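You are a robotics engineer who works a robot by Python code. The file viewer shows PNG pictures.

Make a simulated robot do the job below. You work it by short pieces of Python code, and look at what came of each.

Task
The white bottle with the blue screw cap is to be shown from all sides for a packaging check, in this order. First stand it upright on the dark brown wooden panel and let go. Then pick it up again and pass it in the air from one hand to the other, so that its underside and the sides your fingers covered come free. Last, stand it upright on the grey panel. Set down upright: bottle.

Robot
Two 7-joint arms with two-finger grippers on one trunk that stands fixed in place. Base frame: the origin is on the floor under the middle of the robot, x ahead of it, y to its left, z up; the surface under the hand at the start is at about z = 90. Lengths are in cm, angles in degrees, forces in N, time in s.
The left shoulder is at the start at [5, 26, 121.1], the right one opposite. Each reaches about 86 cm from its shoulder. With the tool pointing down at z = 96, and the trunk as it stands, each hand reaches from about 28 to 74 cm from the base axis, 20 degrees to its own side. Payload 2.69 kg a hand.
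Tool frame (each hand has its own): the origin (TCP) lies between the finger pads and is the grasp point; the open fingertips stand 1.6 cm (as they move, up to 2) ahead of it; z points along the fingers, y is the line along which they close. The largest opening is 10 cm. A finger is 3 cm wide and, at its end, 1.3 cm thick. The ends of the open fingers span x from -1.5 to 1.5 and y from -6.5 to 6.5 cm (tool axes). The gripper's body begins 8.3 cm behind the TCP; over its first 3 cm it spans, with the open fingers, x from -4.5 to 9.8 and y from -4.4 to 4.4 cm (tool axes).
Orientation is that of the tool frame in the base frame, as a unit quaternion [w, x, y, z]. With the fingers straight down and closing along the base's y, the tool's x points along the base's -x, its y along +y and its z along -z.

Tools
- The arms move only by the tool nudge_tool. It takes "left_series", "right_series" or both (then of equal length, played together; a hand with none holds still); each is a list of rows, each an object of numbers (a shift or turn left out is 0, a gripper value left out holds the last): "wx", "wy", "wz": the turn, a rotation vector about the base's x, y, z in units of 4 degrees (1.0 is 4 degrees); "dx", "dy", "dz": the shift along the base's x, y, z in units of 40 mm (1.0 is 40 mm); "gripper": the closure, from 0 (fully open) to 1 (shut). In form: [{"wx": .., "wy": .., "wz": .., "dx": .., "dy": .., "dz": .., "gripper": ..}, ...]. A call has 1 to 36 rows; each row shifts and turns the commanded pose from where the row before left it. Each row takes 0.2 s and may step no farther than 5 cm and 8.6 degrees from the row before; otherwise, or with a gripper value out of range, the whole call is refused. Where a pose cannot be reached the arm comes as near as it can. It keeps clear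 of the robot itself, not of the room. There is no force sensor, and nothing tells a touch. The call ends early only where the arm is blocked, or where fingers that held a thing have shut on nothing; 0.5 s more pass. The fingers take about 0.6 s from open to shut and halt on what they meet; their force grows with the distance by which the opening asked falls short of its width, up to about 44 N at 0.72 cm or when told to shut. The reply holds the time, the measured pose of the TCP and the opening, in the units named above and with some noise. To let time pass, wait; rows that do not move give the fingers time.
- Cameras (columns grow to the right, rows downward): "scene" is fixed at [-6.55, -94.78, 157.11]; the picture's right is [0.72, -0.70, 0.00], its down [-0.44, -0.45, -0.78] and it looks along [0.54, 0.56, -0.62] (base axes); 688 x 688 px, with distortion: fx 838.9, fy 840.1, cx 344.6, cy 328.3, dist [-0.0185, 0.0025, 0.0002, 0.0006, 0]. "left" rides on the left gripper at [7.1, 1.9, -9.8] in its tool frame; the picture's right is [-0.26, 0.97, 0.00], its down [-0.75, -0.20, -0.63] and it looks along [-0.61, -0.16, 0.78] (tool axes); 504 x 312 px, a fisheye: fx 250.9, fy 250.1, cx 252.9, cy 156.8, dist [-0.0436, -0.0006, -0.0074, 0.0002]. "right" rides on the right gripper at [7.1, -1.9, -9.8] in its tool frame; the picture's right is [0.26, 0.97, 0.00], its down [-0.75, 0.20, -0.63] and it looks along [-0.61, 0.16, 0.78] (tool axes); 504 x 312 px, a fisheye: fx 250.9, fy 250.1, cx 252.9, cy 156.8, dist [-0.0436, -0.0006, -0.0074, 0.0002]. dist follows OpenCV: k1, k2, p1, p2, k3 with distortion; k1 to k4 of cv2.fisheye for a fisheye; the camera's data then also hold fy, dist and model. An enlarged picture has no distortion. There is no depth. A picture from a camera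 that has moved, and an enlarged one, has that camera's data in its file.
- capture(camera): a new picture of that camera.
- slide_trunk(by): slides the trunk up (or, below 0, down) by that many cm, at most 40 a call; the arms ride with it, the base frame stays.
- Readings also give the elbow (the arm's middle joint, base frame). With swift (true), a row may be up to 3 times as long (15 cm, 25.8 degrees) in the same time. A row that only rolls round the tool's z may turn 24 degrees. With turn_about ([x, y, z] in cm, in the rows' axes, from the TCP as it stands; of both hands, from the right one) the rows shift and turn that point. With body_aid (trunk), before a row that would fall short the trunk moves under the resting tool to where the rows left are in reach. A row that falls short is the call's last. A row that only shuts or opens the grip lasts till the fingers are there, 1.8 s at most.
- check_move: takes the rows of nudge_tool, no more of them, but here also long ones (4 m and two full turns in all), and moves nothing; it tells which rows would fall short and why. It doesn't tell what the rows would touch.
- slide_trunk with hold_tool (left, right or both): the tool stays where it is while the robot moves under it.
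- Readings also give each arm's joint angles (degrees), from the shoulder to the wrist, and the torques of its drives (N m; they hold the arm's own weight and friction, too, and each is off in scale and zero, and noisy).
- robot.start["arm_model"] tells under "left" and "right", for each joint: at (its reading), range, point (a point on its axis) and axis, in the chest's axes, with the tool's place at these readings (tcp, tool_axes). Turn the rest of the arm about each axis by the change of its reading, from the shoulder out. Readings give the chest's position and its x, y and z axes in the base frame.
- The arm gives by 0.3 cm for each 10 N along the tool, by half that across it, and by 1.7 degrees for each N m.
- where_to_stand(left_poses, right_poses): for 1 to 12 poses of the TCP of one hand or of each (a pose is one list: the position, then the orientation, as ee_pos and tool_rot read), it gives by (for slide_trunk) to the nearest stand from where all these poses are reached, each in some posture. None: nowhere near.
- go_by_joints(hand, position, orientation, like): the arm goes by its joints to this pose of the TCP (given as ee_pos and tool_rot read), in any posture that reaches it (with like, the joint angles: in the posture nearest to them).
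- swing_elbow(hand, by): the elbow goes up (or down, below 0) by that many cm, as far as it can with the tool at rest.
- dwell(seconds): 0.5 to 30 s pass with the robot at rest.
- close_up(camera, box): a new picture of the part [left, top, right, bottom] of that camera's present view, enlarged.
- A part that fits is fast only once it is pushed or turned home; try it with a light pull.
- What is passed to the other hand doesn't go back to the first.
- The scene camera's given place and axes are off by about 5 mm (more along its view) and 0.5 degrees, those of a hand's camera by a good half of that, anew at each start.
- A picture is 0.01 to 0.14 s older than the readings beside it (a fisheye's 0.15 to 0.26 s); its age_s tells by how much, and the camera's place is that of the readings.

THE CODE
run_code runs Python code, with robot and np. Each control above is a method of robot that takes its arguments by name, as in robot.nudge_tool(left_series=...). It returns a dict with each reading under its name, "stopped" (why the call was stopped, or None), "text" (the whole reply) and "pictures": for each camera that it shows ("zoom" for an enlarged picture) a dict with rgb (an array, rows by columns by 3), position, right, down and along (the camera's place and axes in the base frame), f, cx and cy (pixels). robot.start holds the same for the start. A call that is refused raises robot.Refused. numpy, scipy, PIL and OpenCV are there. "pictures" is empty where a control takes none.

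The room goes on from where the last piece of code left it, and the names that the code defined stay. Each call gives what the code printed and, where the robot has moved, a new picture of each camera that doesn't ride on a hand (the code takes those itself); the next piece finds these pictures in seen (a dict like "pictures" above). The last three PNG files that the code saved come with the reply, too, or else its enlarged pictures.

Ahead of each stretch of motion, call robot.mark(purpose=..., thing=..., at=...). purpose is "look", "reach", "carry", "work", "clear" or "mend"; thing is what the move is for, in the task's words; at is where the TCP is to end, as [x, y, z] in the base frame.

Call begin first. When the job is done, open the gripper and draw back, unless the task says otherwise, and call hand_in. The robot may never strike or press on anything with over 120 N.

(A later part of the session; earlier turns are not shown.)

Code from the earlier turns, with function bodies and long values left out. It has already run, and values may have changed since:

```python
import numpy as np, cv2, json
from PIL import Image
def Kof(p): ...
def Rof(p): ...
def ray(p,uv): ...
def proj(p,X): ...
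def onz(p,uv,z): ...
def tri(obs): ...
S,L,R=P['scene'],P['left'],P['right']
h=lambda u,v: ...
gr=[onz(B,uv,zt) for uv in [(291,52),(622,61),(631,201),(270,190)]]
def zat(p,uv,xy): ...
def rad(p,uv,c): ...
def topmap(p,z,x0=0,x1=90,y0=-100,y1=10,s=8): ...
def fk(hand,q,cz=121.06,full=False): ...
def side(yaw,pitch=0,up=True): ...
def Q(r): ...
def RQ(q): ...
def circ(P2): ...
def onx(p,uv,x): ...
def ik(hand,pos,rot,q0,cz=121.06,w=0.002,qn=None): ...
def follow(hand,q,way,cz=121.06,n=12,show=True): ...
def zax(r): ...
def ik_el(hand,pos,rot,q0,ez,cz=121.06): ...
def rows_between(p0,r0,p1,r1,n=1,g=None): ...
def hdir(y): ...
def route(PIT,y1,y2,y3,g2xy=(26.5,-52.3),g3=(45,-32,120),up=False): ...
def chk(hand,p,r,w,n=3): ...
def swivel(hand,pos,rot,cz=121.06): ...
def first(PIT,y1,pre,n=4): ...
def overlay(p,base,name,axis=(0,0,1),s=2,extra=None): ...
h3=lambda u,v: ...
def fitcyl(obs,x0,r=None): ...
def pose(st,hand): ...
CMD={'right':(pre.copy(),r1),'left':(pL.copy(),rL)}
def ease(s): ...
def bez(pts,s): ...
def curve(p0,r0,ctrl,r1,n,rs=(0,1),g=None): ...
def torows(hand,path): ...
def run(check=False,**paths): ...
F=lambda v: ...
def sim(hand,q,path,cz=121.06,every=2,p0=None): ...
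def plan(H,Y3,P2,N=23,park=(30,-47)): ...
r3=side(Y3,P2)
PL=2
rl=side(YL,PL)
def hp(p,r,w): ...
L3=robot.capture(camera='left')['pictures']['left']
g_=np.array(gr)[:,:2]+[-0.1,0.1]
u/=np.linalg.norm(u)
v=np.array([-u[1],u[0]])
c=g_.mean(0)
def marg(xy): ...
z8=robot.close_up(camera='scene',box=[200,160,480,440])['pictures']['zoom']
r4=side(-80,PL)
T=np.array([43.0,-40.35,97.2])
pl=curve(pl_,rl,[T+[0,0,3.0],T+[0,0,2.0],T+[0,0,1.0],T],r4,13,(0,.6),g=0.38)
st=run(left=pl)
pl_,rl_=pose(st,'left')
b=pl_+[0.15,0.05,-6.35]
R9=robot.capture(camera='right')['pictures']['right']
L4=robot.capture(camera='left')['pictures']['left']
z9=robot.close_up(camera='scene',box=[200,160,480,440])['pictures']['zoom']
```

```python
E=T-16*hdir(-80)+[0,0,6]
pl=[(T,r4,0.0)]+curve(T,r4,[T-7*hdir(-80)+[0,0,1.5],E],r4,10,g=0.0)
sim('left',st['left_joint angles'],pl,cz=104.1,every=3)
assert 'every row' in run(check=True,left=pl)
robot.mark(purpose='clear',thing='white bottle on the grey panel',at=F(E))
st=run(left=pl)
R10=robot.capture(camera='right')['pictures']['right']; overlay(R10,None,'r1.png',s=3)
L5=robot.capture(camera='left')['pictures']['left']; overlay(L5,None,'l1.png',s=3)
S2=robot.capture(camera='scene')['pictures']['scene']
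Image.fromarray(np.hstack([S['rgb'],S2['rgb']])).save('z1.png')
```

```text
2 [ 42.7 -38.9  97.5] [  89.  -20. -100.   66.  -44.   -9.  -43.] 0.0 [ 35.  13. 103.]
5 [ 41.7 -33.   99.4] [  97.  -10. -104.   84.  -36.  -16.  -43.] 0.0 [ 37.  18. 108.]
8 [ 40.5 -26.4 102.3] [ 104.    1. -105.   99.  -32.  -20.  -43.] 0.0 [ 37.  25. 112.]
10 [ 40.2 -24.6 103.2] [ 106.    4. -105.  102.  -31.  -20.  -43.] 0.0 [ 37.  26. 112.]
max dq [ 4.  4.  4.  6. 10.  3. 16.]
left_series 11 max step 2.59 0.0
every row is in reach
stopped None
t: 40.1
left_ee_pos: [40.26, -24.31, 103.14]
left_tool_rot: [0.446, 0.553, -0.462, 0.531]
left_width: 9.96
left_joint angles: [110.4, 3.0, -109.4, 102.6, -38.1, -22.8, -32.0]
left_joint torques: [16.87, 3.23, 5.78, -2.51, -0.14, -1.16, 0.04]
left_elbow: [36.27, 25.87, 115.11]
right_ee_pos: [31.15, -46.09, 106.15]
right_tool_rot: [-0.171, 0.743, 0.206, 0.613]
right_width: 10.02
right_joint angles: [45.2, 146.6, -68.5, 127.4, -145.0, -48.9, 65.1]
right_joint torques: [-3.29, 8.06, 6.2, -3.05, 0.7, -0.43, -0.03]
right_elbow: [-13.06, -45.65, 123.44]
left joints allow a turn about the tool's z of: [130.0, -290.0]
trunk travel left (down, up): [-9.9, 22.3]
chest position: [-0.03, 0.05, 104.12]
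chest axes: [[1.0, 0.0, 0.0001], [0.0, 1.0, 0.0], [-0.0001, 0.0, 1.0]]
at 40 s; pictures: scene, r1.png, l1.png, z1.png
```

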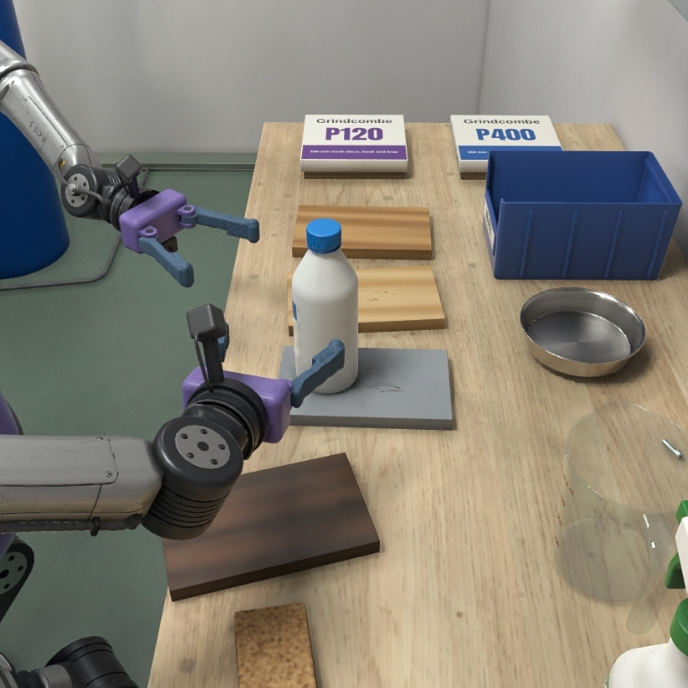

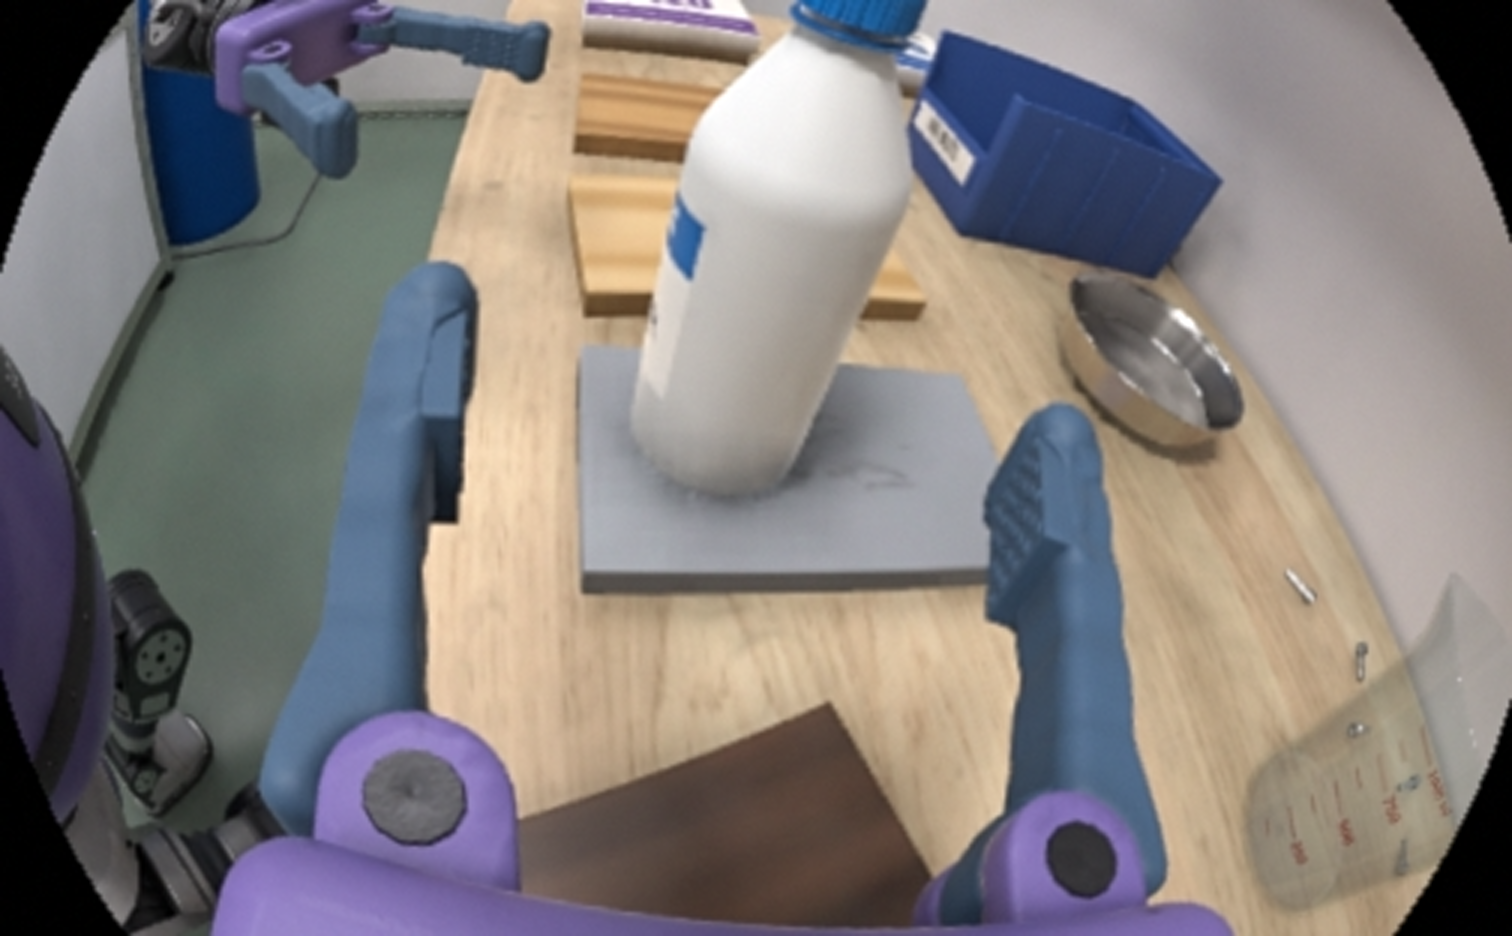

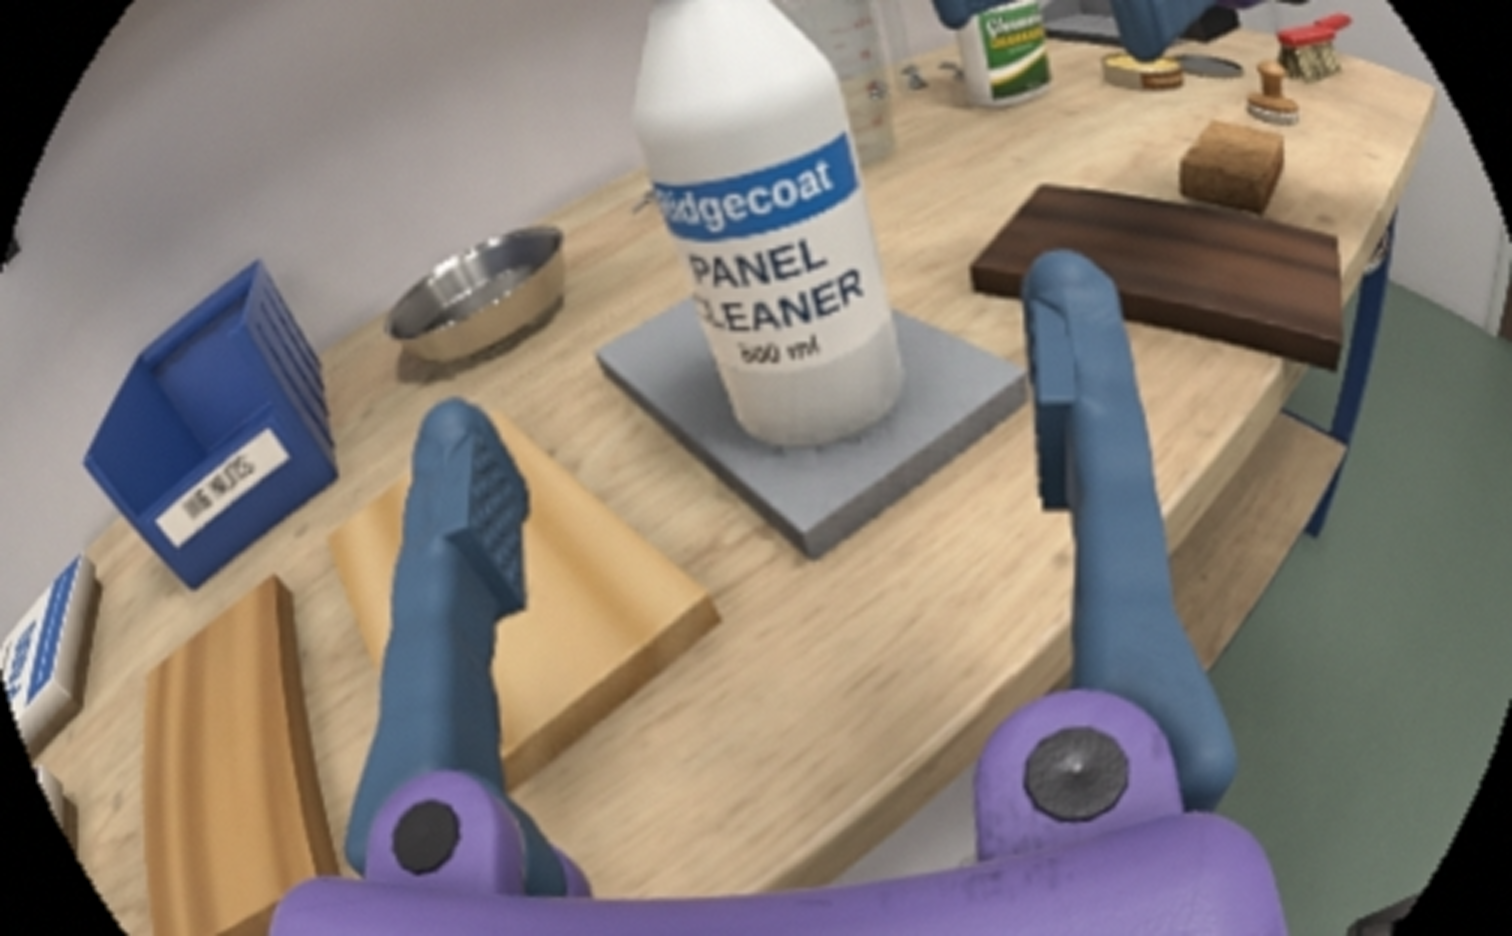

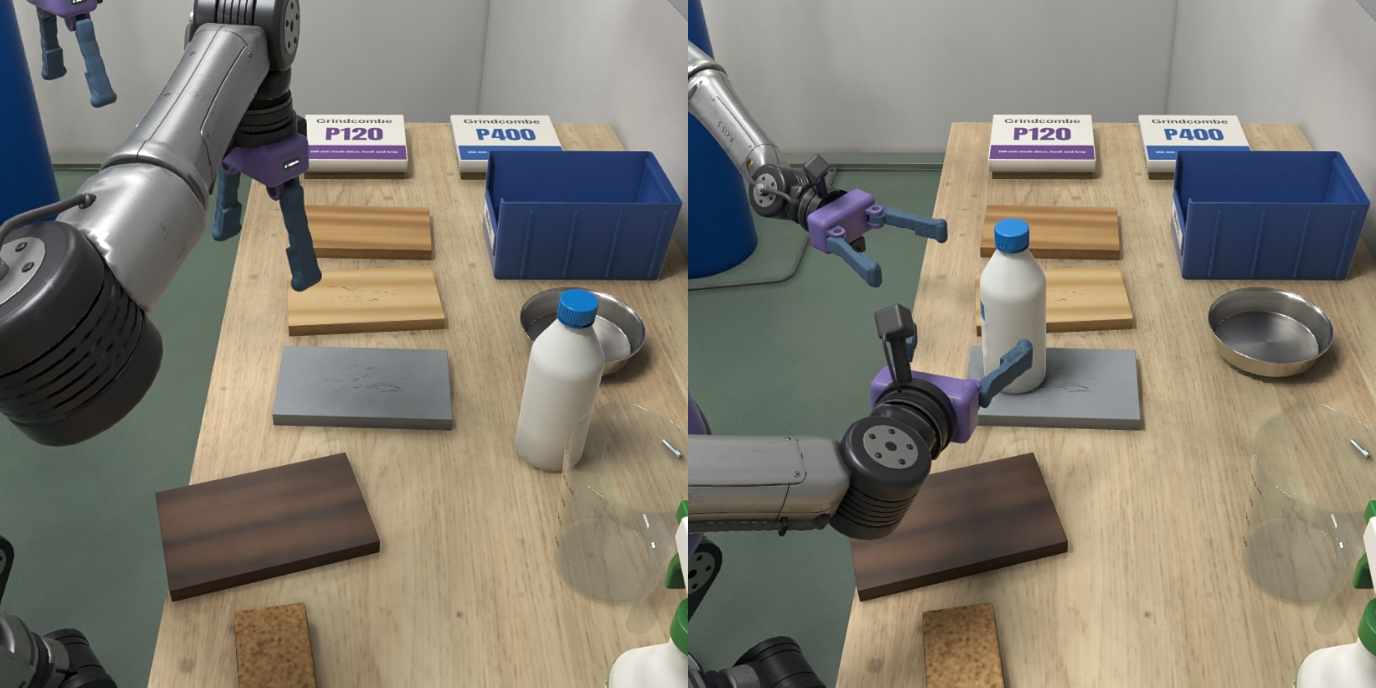

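Request:
hand_in()

```text
Handed in.
```

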